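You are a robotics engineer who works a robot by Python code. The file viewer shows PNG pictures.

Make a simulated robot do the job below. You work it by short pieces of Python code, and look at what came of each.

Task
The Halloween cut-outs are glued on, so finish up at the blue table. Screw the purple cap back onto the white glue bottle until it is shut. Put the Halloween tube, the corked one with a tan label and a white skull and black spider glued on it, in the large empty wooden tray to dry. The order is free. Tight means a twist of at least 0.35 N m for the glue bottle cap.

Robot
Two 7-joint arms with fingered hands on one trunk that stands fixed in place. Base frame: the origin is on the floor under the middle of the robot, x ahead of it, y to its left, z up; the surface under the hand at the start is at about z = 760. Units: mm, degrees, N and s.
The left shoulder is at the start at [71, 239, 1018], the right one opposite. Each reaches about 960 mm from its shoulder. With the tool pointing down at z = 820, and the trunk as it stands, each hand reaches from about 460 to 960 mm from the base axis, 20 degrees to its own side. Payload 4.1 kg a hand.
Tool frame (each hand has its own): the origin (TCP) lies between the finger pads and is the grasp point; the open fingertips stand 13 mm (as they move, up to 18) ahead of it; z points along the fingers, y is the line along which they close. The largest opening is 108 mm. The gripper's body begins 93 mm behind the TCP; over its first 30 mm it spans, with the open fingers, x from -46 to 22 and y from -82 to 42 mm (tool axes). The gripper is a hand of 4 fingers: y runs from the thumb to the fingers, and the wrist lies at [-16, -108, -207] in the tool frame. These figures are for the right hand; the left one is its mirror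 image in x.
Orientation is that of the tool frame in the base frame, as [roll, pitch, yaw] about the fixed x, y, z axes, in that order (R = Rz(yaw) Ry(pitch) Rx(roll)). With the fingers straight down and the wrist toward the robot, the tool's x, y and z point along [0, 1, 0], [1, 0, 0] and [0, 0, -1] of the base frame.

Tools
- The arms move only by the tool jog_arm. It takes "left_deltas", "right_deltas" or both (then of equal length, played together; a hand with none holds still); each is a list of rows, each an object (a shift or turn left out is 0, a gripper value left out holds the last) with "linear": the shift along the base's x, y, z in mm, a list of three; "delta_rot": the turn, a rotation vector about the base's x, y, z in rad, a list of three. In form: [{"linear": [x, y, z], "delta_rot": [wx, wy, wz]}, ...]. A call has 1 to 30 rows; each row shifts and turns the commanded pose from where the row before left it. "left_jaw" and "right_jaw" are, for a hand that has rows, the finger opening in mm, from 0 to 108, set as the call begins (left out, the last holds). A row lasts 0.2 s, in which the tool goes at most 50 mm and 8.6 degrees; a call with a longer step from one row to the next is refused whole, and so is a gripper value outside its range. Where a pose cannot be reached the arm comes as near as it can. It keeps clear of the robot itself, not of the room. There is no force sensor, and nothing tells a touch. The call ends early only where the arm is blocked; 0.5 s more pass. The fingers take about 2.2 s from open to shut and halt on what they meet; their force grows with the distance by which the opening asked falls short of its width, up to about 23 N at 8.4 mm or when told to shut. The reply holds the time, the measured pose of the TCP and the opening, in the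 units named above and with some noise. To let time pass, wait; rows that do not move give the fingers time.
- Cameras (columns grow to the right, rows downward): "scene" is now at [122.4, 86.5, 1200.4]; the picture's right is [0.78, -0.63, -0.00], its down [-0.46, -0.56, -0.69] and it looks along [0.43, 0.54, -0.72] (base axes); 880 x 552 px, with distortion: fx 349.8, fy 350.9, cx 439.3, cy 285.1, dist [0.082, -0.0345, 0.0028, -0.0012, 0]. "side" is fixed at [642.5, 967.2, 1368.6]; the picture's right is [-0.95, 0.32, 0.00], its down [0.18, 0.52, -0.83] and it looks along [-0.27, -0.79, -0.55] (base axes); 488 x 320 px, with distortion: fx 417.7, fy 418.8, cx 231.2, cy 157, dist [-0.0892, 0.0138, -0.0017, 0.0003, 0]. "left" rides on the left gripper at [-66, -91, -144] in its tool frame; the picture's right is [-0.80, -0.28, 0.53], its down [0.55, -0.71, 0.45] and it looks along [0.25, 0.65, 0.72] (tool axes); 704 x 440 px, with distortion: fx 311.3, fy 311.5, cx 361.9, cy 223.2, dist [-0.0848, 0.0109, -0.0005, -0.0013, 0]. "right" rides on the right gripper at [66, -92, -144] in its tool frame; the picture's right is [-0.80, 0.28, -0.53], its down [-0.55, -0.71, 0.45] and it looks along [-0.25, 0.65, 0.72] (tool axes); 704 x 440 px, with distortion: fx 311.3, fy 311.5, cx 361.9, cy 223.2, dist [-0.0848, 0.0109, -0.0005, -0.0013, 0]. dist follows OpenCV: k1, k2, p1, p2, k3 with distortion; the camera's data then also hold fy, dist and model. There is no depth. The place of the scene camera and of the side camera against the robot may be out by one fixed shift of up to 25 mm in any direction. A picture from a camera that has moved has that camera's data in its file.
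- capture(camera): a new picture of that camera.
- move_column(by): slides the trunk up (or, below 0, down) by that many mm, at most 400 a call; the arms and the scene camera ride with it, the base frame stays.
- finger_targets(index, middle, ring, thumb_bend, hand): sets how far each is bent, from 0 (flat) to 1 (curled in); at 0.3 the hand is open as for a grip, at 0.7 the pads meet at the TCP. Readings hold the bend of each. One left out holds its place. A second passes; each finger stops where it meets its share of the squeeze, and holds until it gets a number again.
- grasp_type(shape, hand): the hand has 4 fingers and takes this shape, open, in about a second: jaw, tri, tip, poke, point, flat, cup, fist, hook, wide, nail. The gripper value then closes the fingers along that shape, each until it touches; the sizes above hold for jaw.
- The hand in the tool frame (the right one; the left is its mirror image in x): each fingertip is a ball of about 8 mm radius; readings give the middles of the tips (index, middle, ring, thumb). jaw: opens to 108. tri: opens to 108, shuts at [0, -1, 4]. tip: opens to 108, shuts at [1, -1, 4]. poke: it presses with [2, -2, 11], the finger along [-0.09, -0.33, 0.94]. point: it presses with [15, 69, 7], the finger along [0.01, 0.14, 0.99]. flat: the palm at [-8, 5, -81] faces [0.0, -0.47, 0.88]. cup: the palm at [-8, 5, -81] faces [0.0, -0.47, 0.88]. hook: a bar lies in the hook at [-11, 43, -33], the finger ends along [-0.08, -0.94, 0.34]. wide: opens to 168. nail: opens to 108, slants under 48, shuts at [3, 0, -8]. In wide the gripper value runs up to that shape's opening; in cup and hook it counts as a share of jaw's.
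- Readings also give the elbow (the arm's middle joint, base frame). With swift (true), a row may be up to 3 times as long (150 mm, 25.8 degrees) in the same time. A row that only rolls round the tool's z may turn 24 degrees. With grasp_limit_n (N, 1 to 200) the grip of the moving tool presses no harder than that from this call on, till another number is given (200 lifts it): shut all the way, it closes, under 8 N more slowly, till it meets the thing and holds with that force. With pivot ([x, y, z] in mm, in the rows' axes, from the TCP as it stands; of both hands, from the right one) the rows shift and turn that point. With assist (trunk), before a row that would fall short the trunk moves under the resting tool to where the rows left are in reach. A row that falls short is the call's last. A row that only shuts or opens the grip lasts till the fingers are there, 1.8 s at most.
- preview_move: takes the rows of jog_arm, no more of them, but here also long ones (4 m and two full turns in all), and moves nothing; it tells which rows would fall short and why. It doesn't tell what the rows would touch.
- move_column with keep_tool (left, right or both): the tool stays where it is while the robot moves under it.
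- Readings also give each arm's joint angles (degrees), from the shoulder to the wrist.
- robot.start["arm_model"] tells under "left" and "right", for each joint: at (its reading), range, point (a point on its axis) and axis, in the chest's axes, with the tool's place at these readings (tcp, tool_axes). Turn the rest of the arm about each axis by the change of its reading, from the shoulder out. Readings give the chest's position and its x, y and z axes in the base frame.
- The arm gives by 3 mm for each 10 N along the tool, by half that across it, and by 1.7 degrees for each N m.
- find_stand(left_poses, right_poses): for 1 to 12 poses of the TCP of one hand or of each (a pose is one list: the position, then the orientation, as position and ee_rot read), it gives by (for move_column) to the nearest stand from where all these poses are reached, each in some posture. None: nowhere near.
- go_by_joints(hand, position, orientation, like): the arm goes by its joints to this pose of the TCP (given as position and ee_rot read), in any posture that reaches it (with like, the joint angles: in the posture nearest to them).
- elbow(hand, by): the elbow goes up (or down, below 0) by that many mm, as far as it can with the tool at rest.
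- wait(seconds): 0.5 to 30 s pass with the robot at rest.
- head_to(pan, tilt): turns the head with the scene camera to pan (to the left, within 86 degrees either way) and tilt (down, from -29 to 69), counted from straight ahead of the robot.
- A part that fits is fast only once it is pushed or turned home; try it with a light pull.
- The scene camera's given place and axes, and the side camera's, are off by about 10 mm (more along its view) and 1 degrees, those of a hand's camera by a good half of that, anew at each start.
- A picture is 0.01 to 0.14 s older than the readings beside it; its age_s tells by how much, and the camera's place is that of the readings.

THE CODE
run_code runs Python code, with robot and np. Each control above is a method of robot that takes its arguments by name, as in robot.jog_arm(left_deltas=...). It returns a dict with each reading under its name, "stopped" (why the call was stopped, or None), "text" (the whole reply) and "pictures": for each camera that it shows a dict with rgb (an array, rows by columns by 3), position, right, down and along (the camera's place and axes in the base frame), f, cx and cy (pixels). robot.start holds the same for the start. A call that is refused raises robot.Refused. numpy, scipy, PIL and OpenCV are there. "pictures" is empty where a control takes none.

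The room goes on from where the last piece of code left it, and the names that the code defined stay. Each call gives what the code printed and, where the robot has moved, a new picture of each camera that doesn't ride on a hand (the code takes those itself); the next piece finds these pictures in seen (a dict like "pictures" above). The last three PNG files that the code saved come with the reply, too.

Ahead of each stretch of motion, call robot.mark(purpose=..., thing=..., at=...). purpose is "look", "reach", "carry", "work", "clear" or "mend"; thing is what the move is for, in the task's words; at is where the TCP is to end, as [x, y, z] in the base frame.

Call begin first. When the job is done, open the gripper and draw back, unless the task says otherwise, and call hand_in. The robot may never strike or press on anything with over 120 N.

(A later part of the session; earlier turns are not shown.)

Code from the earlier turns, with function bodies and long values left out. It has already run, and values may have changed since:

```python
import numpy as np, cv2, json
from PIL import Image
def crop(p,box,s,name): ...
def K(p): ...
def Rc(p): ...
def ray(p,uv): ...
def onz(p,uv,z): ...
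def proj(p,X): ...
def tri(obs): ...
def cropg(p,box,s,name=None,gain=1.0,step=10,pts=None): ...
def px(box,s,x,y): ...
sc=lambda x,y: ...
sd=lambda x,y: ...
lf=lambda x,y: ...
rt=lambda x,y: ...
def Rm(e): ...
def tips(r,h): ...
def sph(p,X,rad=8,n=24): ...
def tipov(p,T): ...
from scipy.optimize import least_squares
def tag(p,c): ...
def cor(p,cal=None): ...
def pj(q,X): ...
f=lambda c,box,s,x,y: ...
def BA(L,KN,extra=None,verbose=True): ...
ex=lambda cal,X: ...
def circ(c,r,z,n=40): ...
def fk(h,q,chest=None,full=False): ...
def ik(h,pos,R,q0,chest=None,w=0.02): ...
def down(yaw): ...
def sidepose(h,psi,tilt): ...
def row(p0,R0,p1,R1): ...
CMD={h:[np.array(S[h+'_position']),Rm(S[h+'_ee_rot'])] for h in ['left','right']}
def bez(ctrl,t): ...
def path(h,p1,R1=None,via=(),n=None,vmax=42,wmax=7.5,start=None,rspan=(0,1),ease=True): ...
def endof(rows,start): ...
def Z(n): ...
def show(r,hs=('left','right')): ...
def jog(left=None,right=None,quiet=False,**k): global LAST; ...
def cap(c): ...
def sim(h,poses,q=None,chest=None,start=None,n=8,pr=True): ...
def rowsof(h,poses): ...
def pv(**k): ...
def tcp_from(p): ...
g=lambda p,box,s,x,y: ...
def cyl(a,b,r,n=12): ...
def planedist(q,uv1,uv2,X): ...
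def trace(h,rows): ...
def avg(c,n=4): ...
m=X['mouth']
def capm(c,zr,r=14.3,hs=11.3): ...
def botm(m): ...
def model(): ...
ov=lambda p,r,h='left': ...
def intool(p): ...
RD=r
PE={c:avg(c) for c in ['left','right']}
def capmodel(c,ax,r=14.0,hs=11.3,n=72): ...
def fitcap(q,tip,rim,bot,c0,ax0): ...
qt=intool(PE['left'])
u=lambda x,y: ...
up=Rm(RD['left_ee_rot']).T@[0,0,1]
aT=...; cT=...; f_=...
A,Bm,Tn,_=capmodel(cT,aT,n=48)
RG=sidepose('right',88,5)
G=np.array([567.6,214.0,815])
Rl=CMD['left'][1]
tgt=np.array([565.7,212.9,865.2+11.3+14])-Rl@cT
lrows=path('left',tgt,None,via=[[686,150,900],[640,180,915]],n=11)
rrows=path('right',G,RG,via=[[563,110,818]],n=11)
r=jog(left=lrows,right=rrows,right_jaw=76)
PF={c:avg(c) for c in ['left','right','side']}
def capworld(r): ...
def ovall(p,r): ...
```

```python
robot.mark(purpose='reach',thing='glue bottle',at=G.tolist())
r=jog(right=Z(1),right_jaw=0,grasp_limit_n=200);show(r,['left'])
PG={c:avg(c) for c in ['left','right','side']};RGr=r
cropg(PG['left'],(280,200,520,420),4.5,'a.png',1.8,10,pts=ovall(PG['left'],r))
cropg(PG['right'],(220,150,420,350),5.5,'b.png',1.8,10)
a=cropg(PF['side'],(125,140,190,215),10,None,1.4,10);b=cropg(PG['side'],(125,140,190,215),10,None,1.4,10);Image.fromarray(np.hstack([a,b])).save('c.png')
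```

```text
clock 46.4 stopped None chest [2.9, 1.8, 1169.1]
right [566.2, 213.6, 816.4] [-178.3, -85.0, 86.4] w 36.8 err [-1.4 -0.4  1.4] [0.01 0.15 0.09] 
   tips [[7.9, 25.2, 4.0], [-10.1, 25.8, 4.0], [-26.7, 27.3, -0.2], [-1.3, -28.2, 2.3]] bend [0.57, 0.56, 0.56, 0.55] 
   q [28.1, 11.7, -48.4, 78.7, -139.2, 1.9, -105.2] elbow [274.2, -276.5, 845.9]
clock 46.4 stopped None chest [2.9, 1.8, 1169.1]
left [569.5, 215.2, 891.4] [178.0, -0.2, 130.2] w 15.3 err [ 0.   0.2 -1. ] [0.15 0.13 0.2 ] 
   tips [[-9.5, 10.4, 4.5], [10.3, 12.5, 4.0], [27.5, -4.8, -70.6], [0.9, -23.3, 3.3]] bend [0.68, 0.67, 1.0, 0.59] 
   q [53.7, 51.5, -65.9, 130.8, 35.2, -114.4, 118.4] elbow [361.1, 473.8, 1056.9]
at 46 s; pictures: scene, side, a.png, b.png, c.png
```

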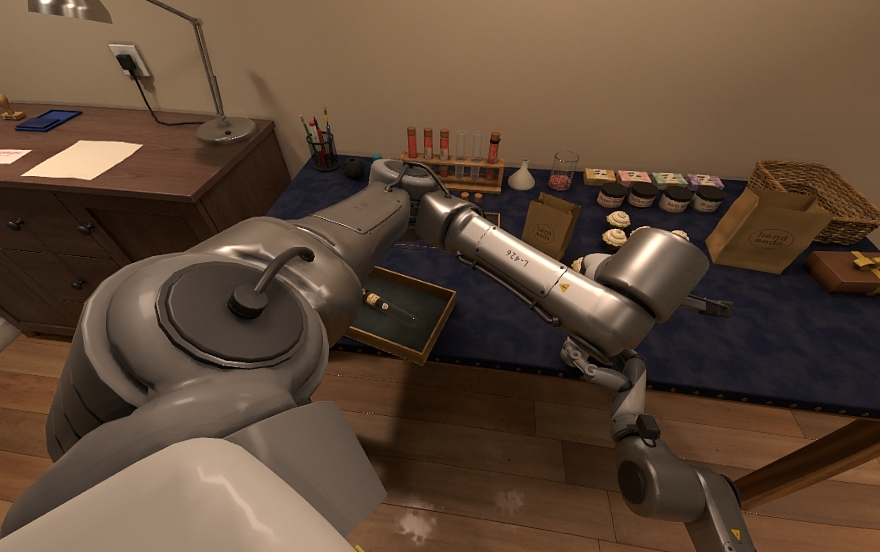

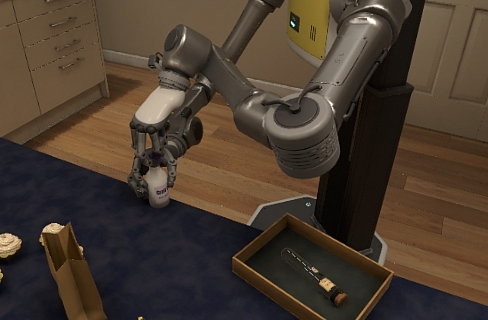

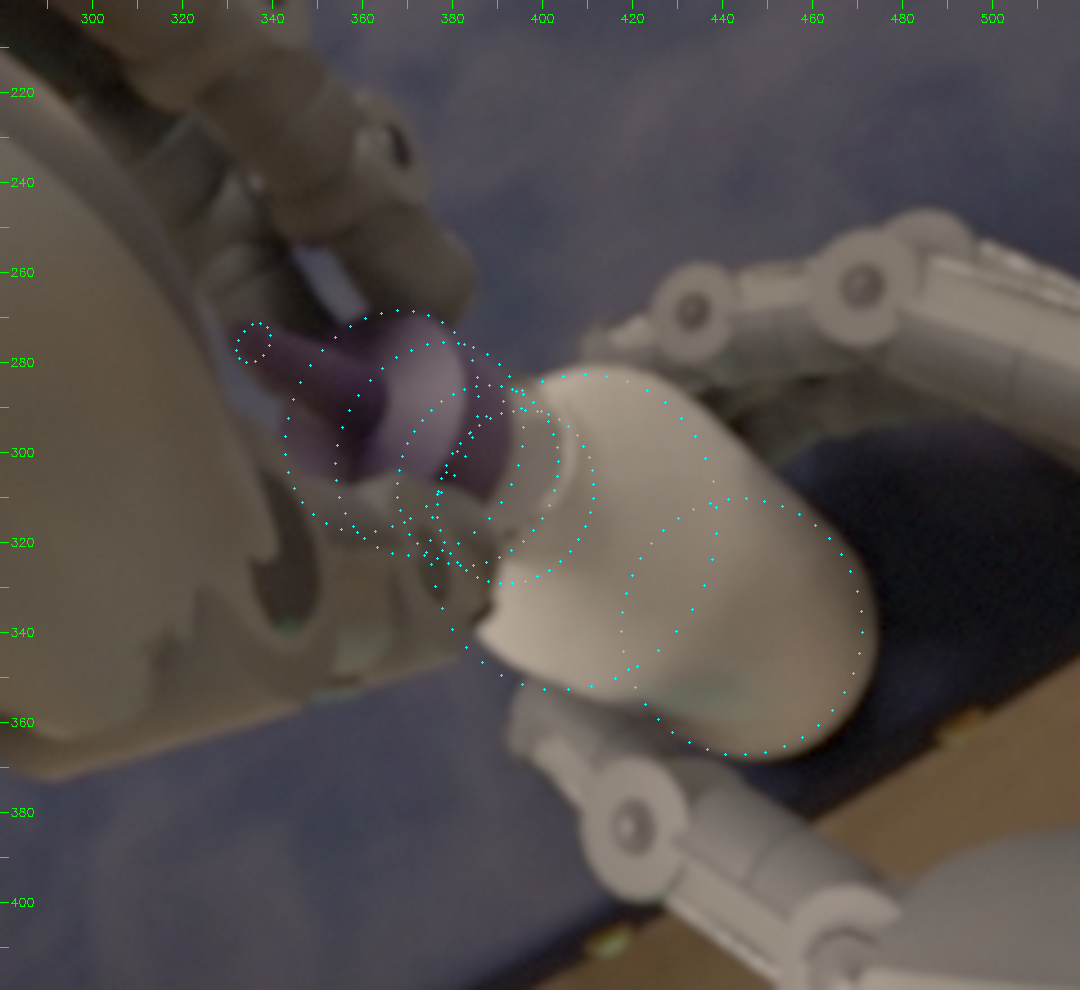

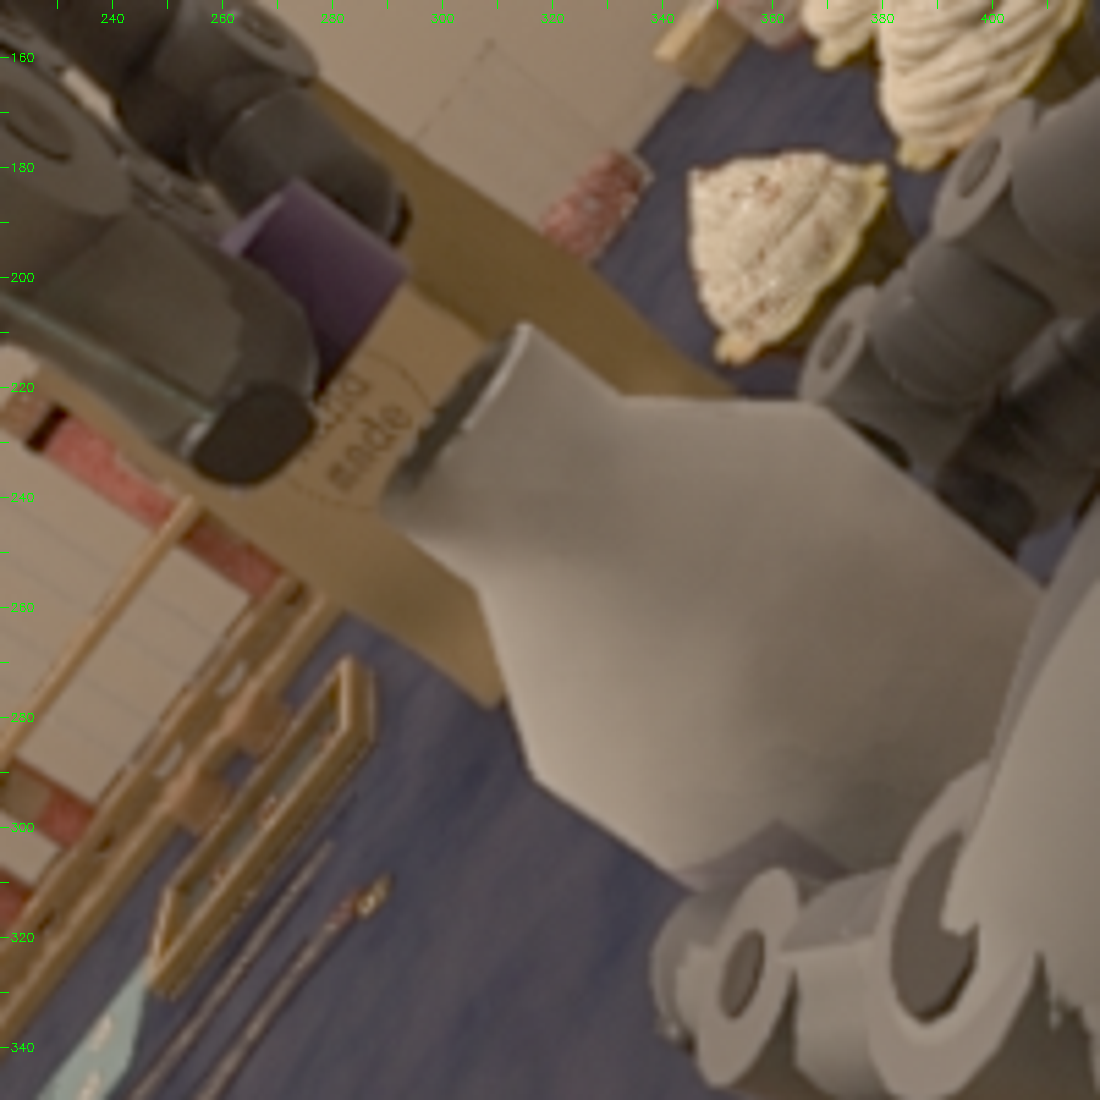

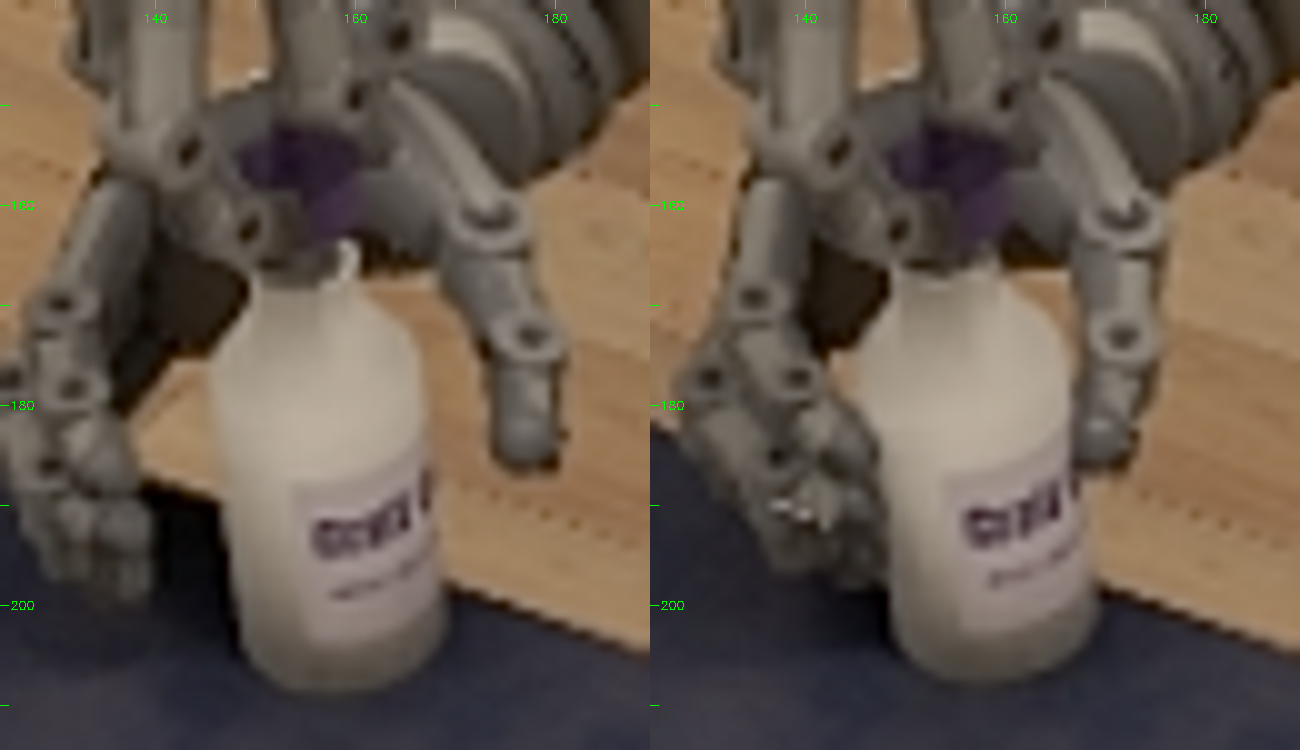

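```python
cropg(PG['left'],(325,255,445,365),9,'a.png',1.5,10)
cropg(PG['right'],(235,170,345,270),10,'b.png',1.8,10)
```

```text
at 46 s; pictures: a.png, b.png
```

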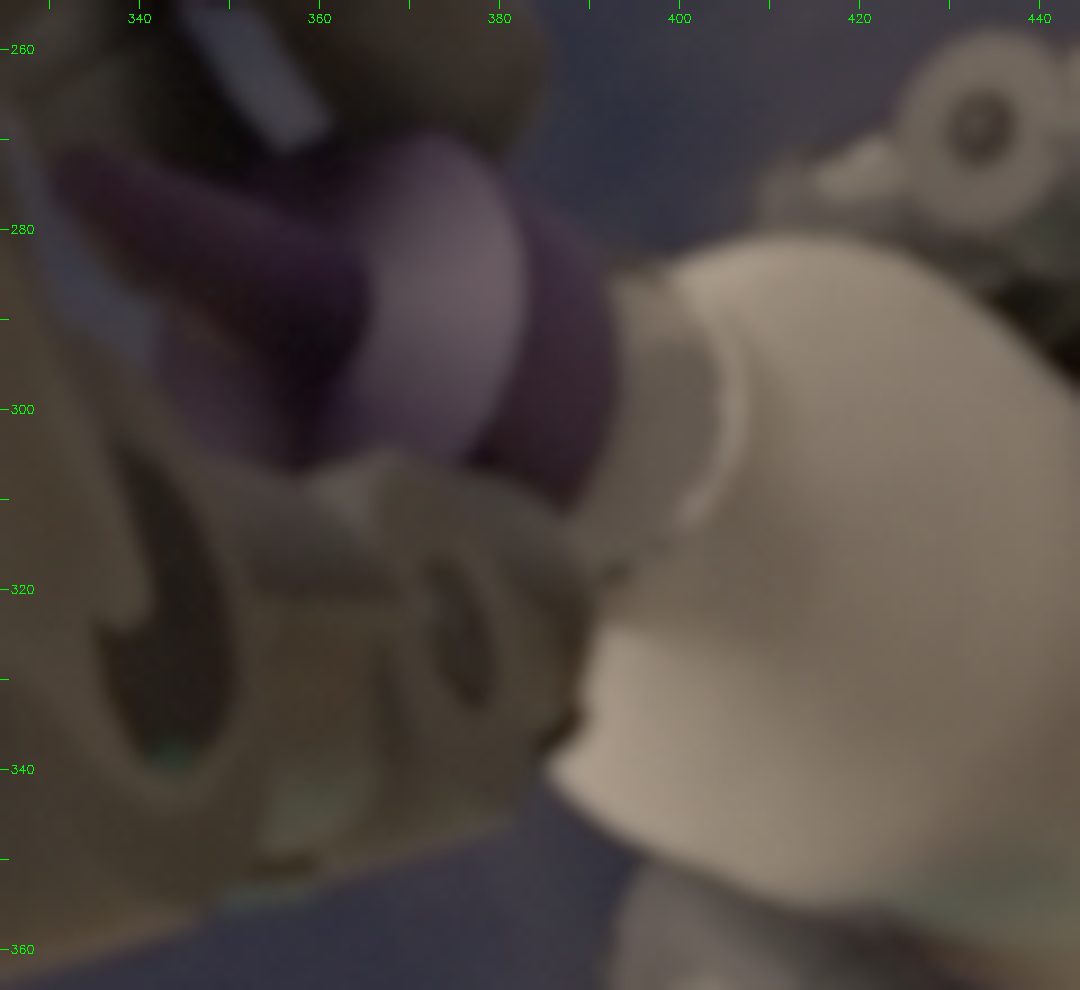

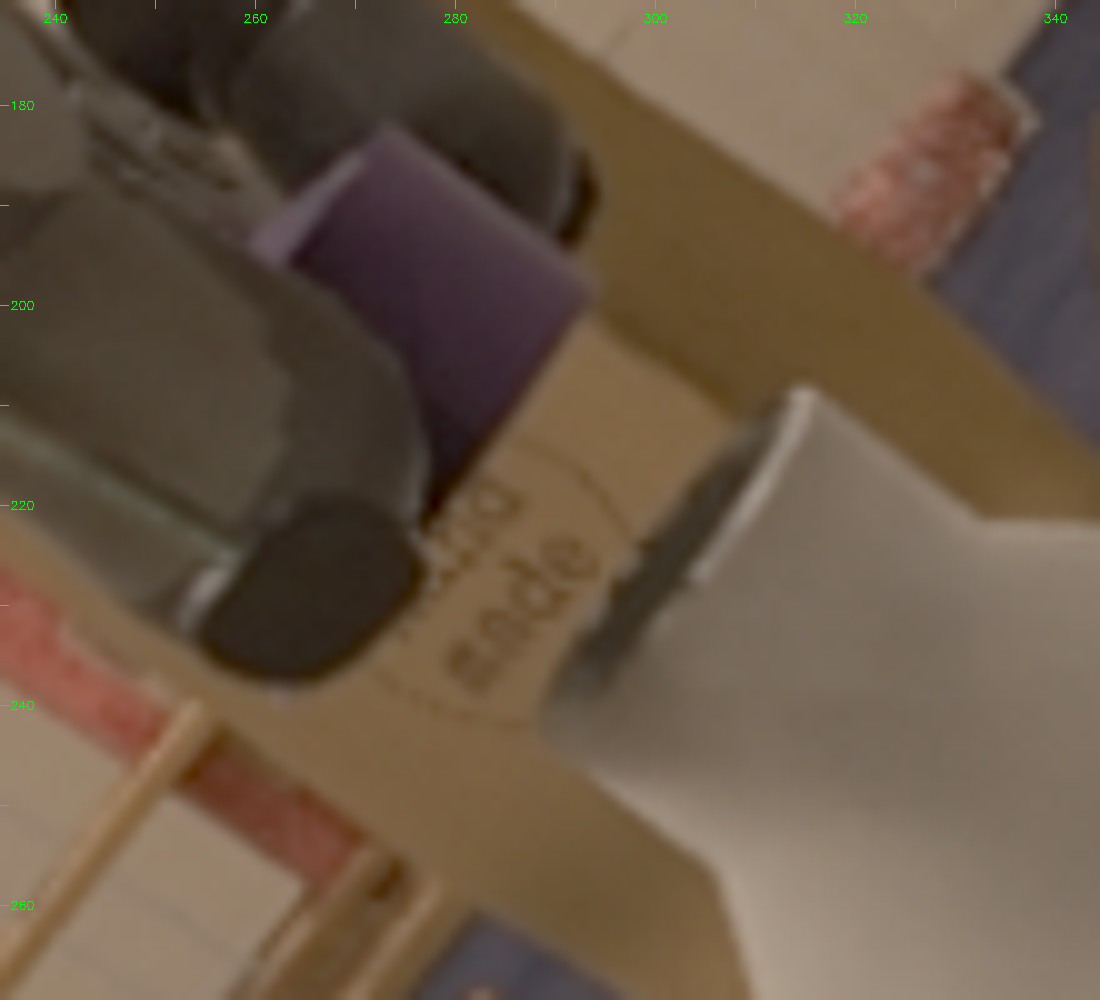

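```python
def basis(ax):
    ax=np.array(ax,float);ax=ax/np.linalg.norm(ax);a=np.cross(ax,[1,0,0.]);a/=np.linalg.norm(a);return ax,a,np.cross(ax,a)
TT=np.linspace(0,2*np.pi,361)
def ring(c,ax,r,h=0,t=TT):
    ax,a,b=basis(ax);return np.array(c)+h*ax+r*(np.outer(np.cos(t),a)+np.outer(np.sin(t),b))
def sil(q,c,ax,r,h,sgn):
    ax=basis(ax)[0];c=np.array(c)+h*ax;v=q['position']-c;v=v-ax*(v@ax);d=np.linalg.norm(v);v/=d;n=np.cross(ax,v)
    return pj(q,c+r*(sgn*n*np.sqrt(1-(r/d)**2)+v*r/d))[0]
def sdist(curve,u):
    a,b=curve[:-1],curve[1:];d=b-a;t=np.clip(((u-a)*d).sum(1)/(d*d).sum(1),0,1);e=u-(a+t[:,None]*d);n=np.linalg.norm(e,axis=1);i=n.argmin()
    return n[i]*np.sign(d[i,0]*e[i,1]-d[i,1]*e[i,0])
def joint(PP,obs,c0,m0,fix=None):
    def un(x): return dict(c=x[0:3],ca=np.r_[x[3:5]/50,1],m=x[5:8],ma=np.r_[x[8:10]/50,1],off=x[10:13],rc=x[13],hs=x[14],rn=x[15],rb=x[16],hn=x[17],hb=x[18])
    def geo(v,n): return {'top':(v['c'],v['ca'],v['rc'],0),'bot':(v['c'],v['ca'],v['rc'],-v['hs']),'mouth':(v['m'],v['ma'],v['rn'],0),'neck':(v['m'],v['ma'],v['rn'],-v['hn']),'sh':(v['m'],v['ma'],v['rb'],-v['hb']),'base':(v['m'],v['ma'],v['rb'],-102)}[n]
    Q={c:cor(PP[c]) for c in ('left','right')}
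    def cams(v):
        qr=dict(Q['right']);qr['position']=qr['position']+v['off'];return {'left':Q['left'],'right':qr}
    x0=np.r_[c0,0,0,m0,0,0,0,0,0,*(fix or (14,11.5,11.8,23.5,11,28))]
    def res(x):
        v=un(x);q=cams(v);r=[]
        for c,kind,n,u in obs:
            u=np.array(u)
            if kind=='tip': r+=list((pj(q[c],v['c']+25.3*basis(v['ca'])[0])[0]-u)/1.2)
            elif kind=='on': r.append(sdist(pj(q[c],ring(*geo(v,n))),u)/.6)
            elif kind in '+-': r+=list((sil(q[c],*geo(v,n),1 if kind=='+' else -1)-u)/.6)
            elif kind in ('L+','L-'):
                s=1 if kind=='L+' else -1;a=sil(q[c],*geo(v,'sh'),s);b=sil(q[c],*geo(v,'base'),s);r.append(sdist(np.array([a,b]),u)/.6)
        w=.05 if fix else .5
        return np.r_[r,v['off']/2,x[3:5]/3,x[8:10]/2,(x[13:]-x0[13:])/w,(x[2]-c0[2])/1.5]
    s=least_squares(res,x0,loss='soft_l1');v=un(s.x)
    print({k:np.round(a,3 if k in('ca','ma') else 1).tolist() for k,a in v.items()});print(s.fun[:-14].round(1))
    print('mouth - cap bottom',(v['m']-(v['c']-v['hs']*basis(v['ca'])[0])).round(1))
    pts={c:pj(q,np.vstack([ring(*geo(v,n),t=TT[::9]) for n in ('top','bot','mouth','neck','sh','base')])) for c,q in cams(v).items()}
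    return v,pts
ur=lambda x,y:px((235,170),10,x,y);ur2=lambda x,y:px((220,150),5.5,x,y);ul=lambda x,y:px((325,255),9,x,y);ul2=lambda x,y:px((280,200),4.5,x,y)
obs=[('right','+','top',ur(388,122)),('right','+','bot',ur(598,288)),('right','+','mouth',ur(808,387)),('right','-','mouth',ur(540,733)),('right','+','neck',ur(980,520)),('right','-','neck',ur(710,872)),('right','+','sh',ur2(820,405)),('right','-','sh',ur2(535,778)),('right','L+','',ur2(1040,590)),('right','L-','',ur2(690,887)),('right','-','bot',ur(282,700))]
obs+=[('right','on','bot',ur(*a)) for a in [(550,352),(490,440),(435,512)]]
obs+=[('left','tip','',ul(85,175))]+[('left','on','top',ul(*a)) for a in [(527,290),(505,205),(450,137),(505,390),(470,455),(155,370)]]+[('left','on','bot',ul(*a)) for a in [(620,360),(607,275),(590,470),(567,510)]]
obs+=[('left','on','mouth',ul(*a)) for a in [(745,400),(728,325),(680,275),(730,475),(690,530)]]+[('left','on','sh',ul(*a)) for a in [(810,235),(740,243),(560,785),(620,835)]]+[('left','on','base',ul2(*a)) for a in [(878,630),(850,715),(760,762)]]
v,pts=joint(PG,obs,capworld(RGr)[0],m+[0,-3,0])
print(capworld(RGr))
cropg(PG['left'],(325,255,485,380),7,'a.png',1.5,10,pts=pts['left'])
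cropg(PG['right'],(235,170,395,320),7,'b.png',1.8,10,pts=pts['right'])
```

```text
{'c': [566.1, 214.3, 890.2], 'ca': [0.006, 0.021, 1.0], 'm': [568.4, 210.3, 866.0], 'ma': [0.031, 0.005, 1.0], 'off': [-0.2, 0.6, -1.7], 'rc': 13.6, 'hs': 12.0, 'rn': 11.7, 'rb': 23.5, 'hn': 11.6, 'hb': 27.8}
[ 2.2  2.  -1.2 -2.1  0.4  0.1 -0.5  0.5 -0.4  0.1  0.3 -1.3 -0.2  0.
 -0.2  0.7  0.5  0.  -0.8 -0.7 -0.2 -0.2 -0.5 -0.7  0.3  0.4 -0.5  0.2
  0.3  0.7 -0.2 -0.5  0.1 -0.7 -0.3  0.1 -0.2 -0.6  0.4 -0.4  0.3  0.3
 -0.1  0.3  0.   0.2  0. ]
mouth - cap bottom [  2.3  -3.8 -12.2]
(array([565.74252555, 213.07446157, 889.51327272]), array([0.01089647, 0.01274229, 0.99985944]))
at 46 s; pictures: a.png, b.png
```

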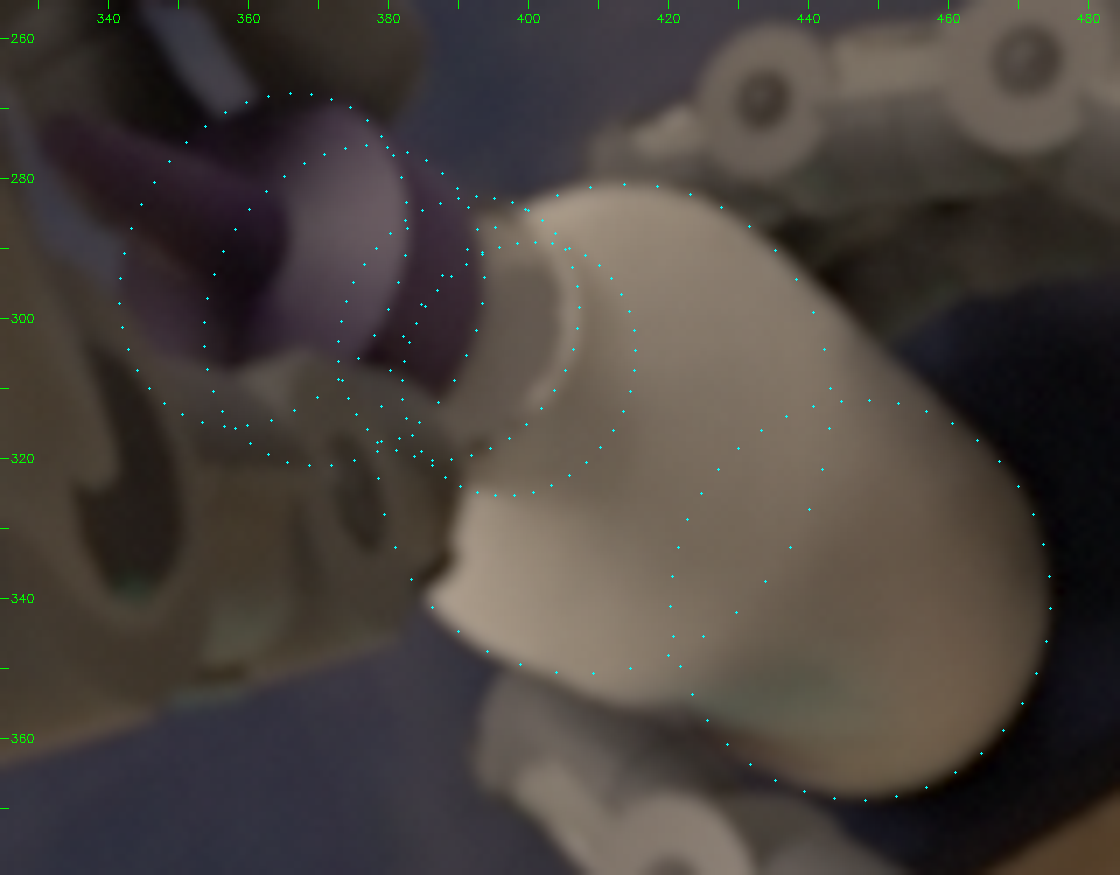

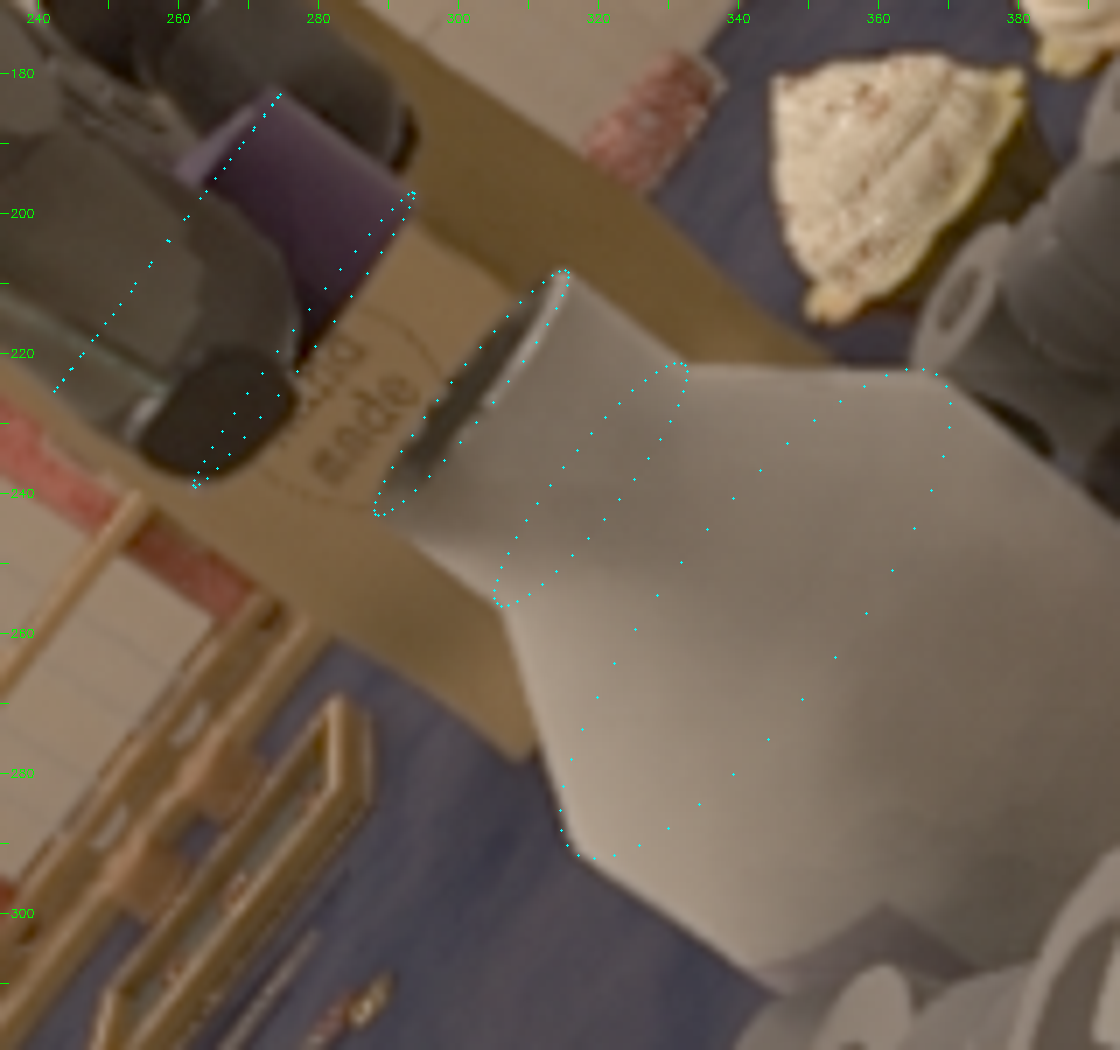

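```python
FIX=(13.6,12.0,11.7,23.5,11.6,27.8)
robot.mark(purpose='carry',thing='purple cap onto the glue bottle',at=[572,211.5,873])
rv=np.cross([0.006,0.021,1],[0.022,0.006,1])
r=jog(left=[{'linear':[1.4,-2.3,-3.5],'delta_rot':(rv*.5).tolist()},{'linear':[0.9,-1.5,-4],'delta_rot':(rv*.5).tolist()},{'linear':[0,0,-2.3]}])
PH={c:avg(c) for c in ['left','right']};RH=r
cropg(PH['left'],(325,255,445,365),9,'a.png',1.5,10)
cropg(PH['right'],(255,180,375,300),9,'b.png',1.8,10)
```

```text
clock 47.6 stopped None chest [4.2, 1.2, 1165.9]
left [572.0, 211.2, 882.0] [178.2, -1.2, 130.4] w 15.3 err [ 0.2 -0.  -0.6] [-0.07  0.01  0.43] 
   tips [[-9.5, 10.4, 4.5], [10.3, 12.5, 4.0], [27.5, -4.8, -70.6], [0.9, -23.3, 3.3]] bend [0.68, 0.67, 1.0, 0.59] 
   q [58.6, 52.5, -72.0, 129.9, 38.4, -111.6, 122.3] elbow [374.6, 469.7, 1079.7]
at 48 s; pictures: scene, side, a.png, b.png
```

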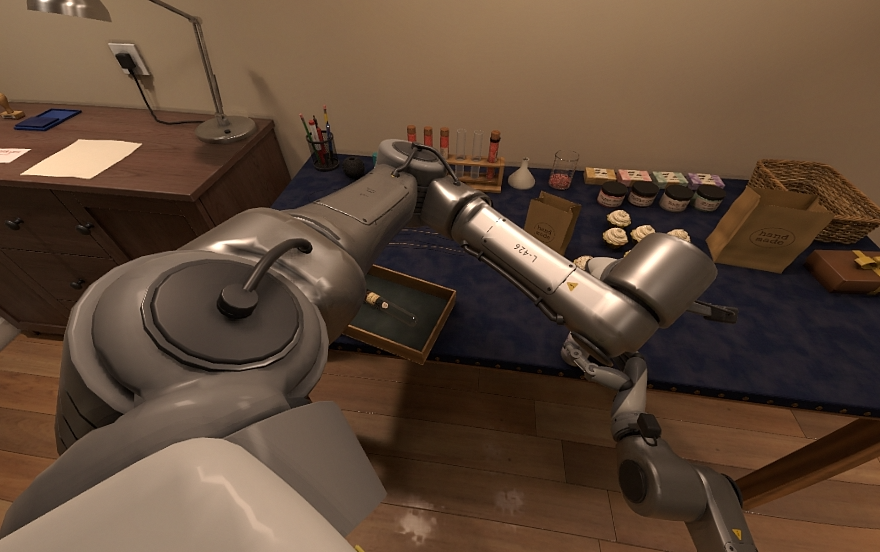

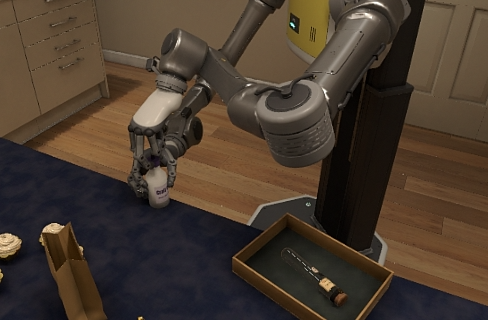

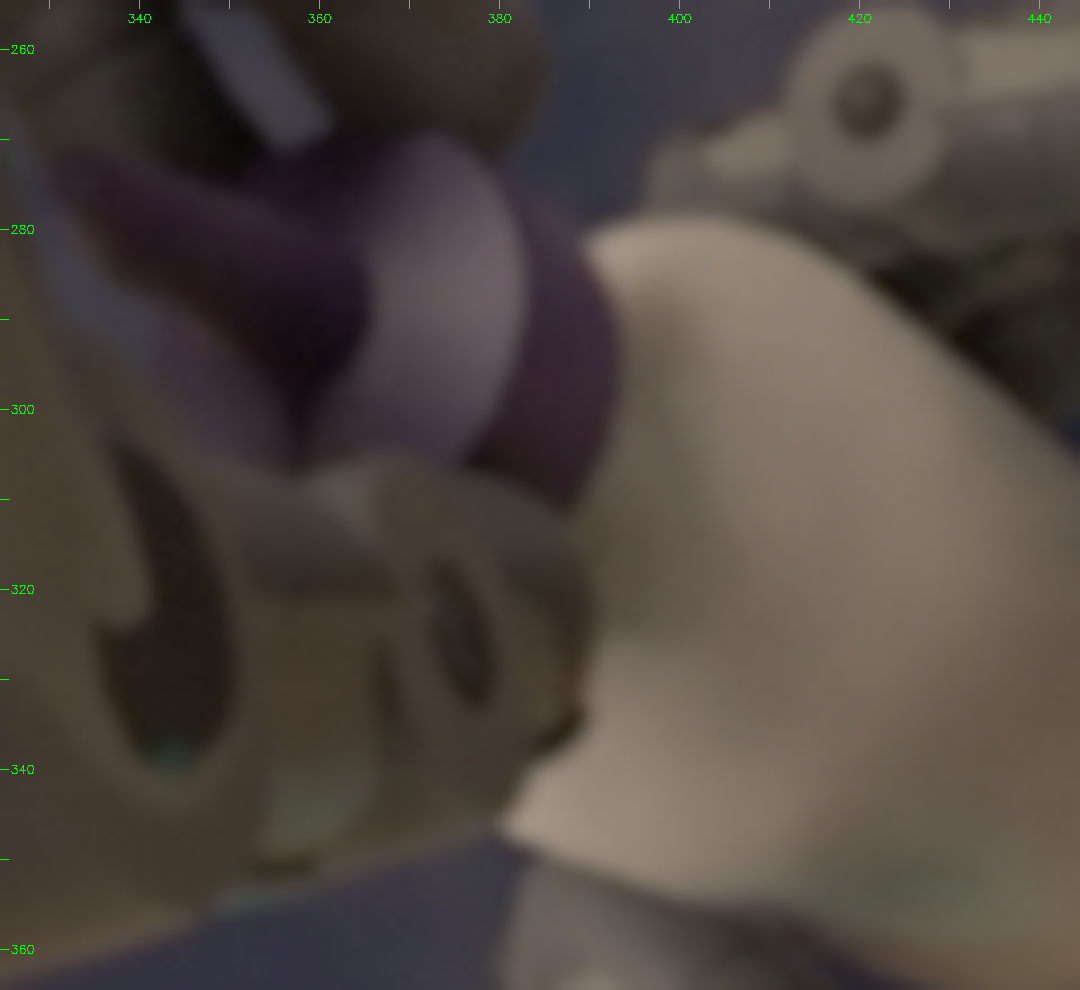

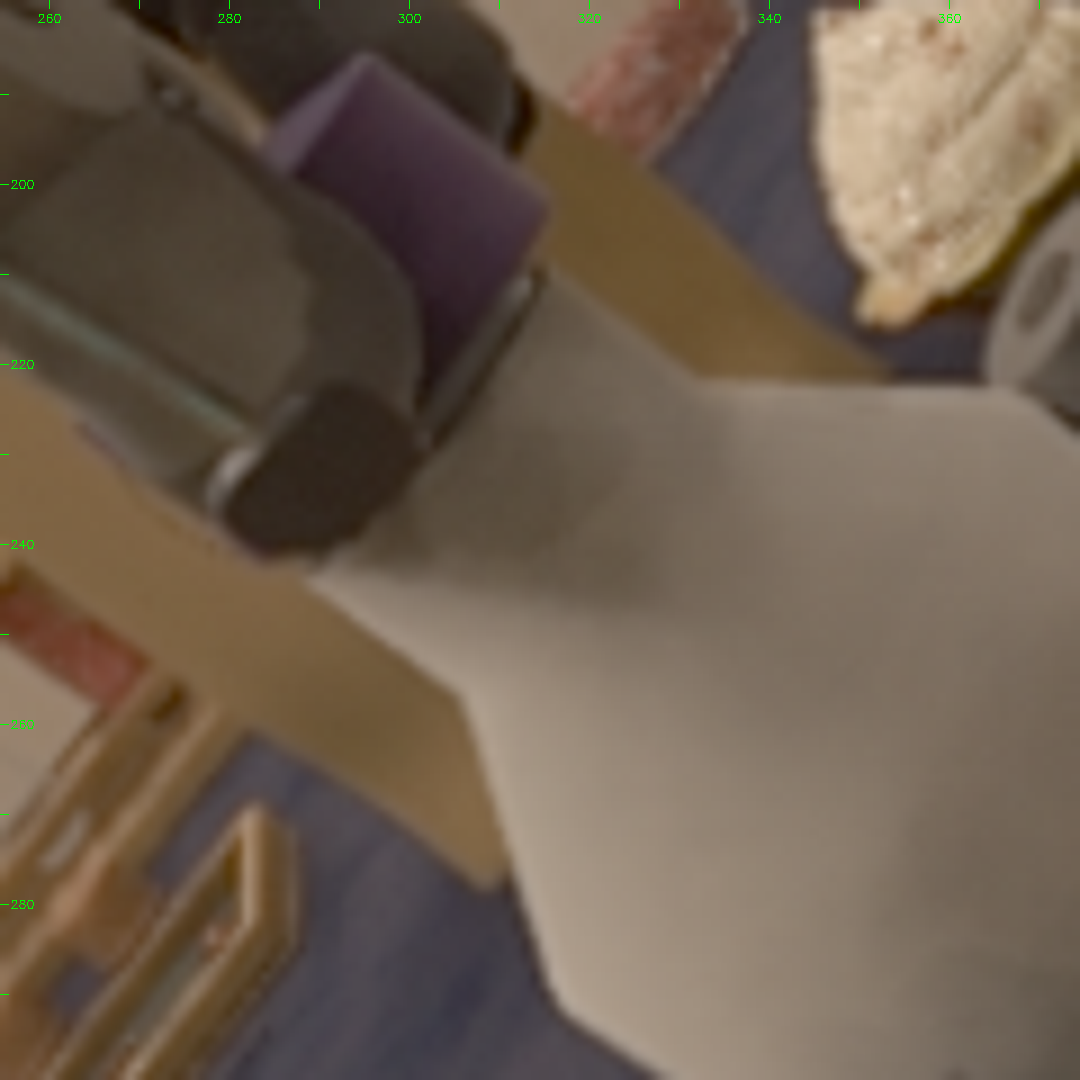

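```python
ur3=lambda x,y:px((255,180),9,x,y)
obsB=[o for o in obs if o[0]=='right' and o[2] in('mouth','neck','sh','')]
obsC=[o for o in obs if o[0]=='left' and (o[1]=='tip' or o[2] in('top','bot'))]
o2=obsB+obsC+[('right','+','top',ur3(370,52)),('right','+','bot',ur3(550,200)),('right','-','bot',ur3(258,560)),('right','-','top',ur3(74,428))]+[('right','on','bot',ur3(*a)) for a in [(510,283),(465,350),(425,405)]]
o2+=[('left','on','sh',ul(*a)) for a in [(700,213),(620,225),(770,225),(510,835),(570,870)]]
v,pts=joint(PH,o2,capworld(RH)[0],v['m'],FIX)
cropg(PH['left'],(325,255,485,380),7,'a.png',1.5,10,pts=pts['left'])
cropg(PH['right'],(255,180,375,300),9,'b.png',1.8,10,pts=pts['right'])
```

```text
{'c': [568.8, 209.9, 880.6], 'ca': [0.014, -0.018, 1.0], 'm': [567.5, 210.2, 865.9], 'ma': [0.017, -0.013, 1.0], 'off': [-0.8, 1.1, -2.2], 'rc': 13.6, 'hs': 12.0, 'rn': 11.7, 'rb': 23.5, 'hn': 11.6, 'hb': 27.8}
[ 0.7 -0.1 -0.6  0.7 -0.2 -0.1  0.2 -1.2  0.   0.  -0.1  0.8  0.2  0.2
 -0.3  0.4 -0.  -0.9 -0.2 -0.2  0.2 -1.3 -0.2  0.2 -0.4 -0.   2.2  1.8
 -1.2 -1.3 -0.8 -0.2  1.7  1.   0.1  0.1  0.4  0.3 -0.2  0.3 -0.7  1.5]
mouth - cap bottom [-1.1  0.1 -2.7]
at 48 s; pictures: a.png, b.png
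```

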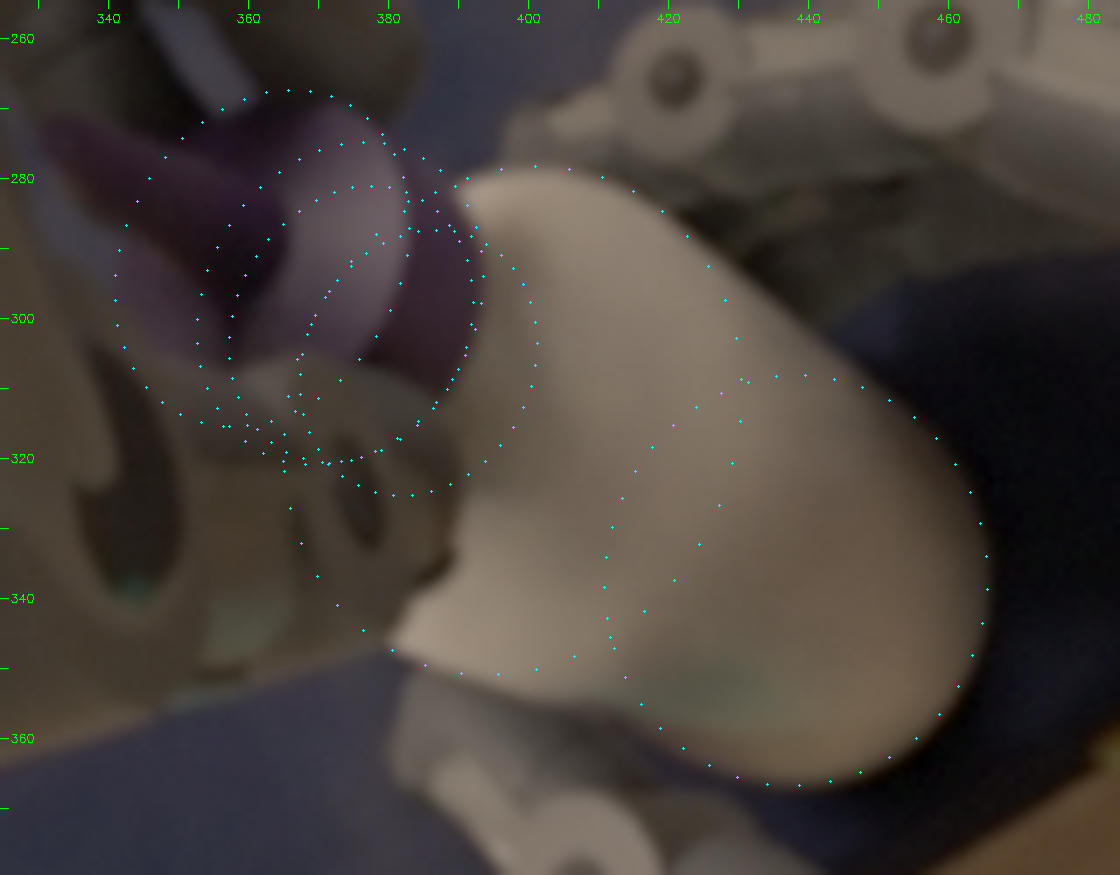

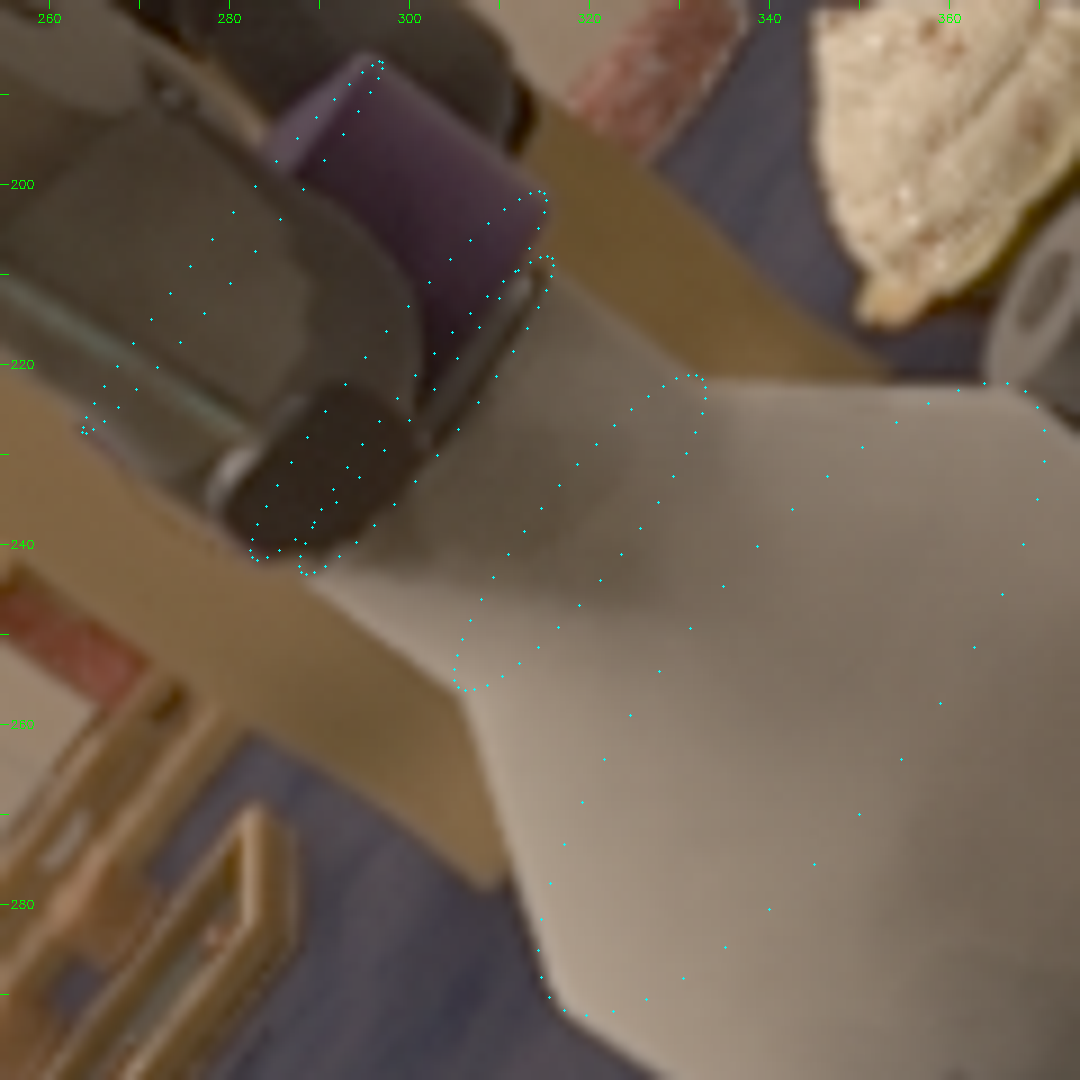

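```python
r=jog(left=[{'linear':[-0.6,0.1,-1.5]},{'linear':[0,0,-2.5]},{'linear':[0,0,-2.5]},{'linear':[0,0,-2.0]}]);show(r,['right'])
PI={c:avg(c) for c in ['left','right']};RI=r
cropg(PI['left'],(325,255,445,365),9,'a.png',1.5,10)
cropg(PI['right'],(255,180,375,300),9,'b.png',1.8,10)
```

```text
clock 48.9 stopped None chest [4.0, 1.0, 1166.1]
left [571.4, 211.2, 875.6] [178.1, -1.5, 130.3] w 15.5 err [ 0.2 -0.1  1.5] [0.23 0.12 0.32] 
   tips [[-9.4, 9.1, 5.1], [9.7, 10.8, 3.7], [27.5, -4.8, -70.6], [2.1, -23.7, 3.1]] bend [0.69, 0.68, 1.0, 0.59] 
   q [63.7, 54.3, -79.0, 130.0, 40.8, -107.7, 126.6] elbow [382.7, 471.6, 1107.1]
clock 48.9 stopped None chest [4.0, 1.0, 1166.1]
right [566.2, 212.3, 814.6] [-179.2, -85.2, 87.5] w 36.0 err [-1.4 -1.7 -0.4] [0.2  0.06 0.3 ] 
   tips [[9.4, 25.8, 4.1], [-10.1, 25.8, 4.0], [-26.7, 27.3, -0.2], [-1.3, -28.2, 2.3]] bend [0.57, 0.56, 0.56, 0.55] 
   q [28.0, 11.6, -48.0, 79.0, -139.3, 2.4, -105.4] elbow [275.8, -274.8, 841.7]
at 49 s; pictures: scene, side, a.png, b.png
```

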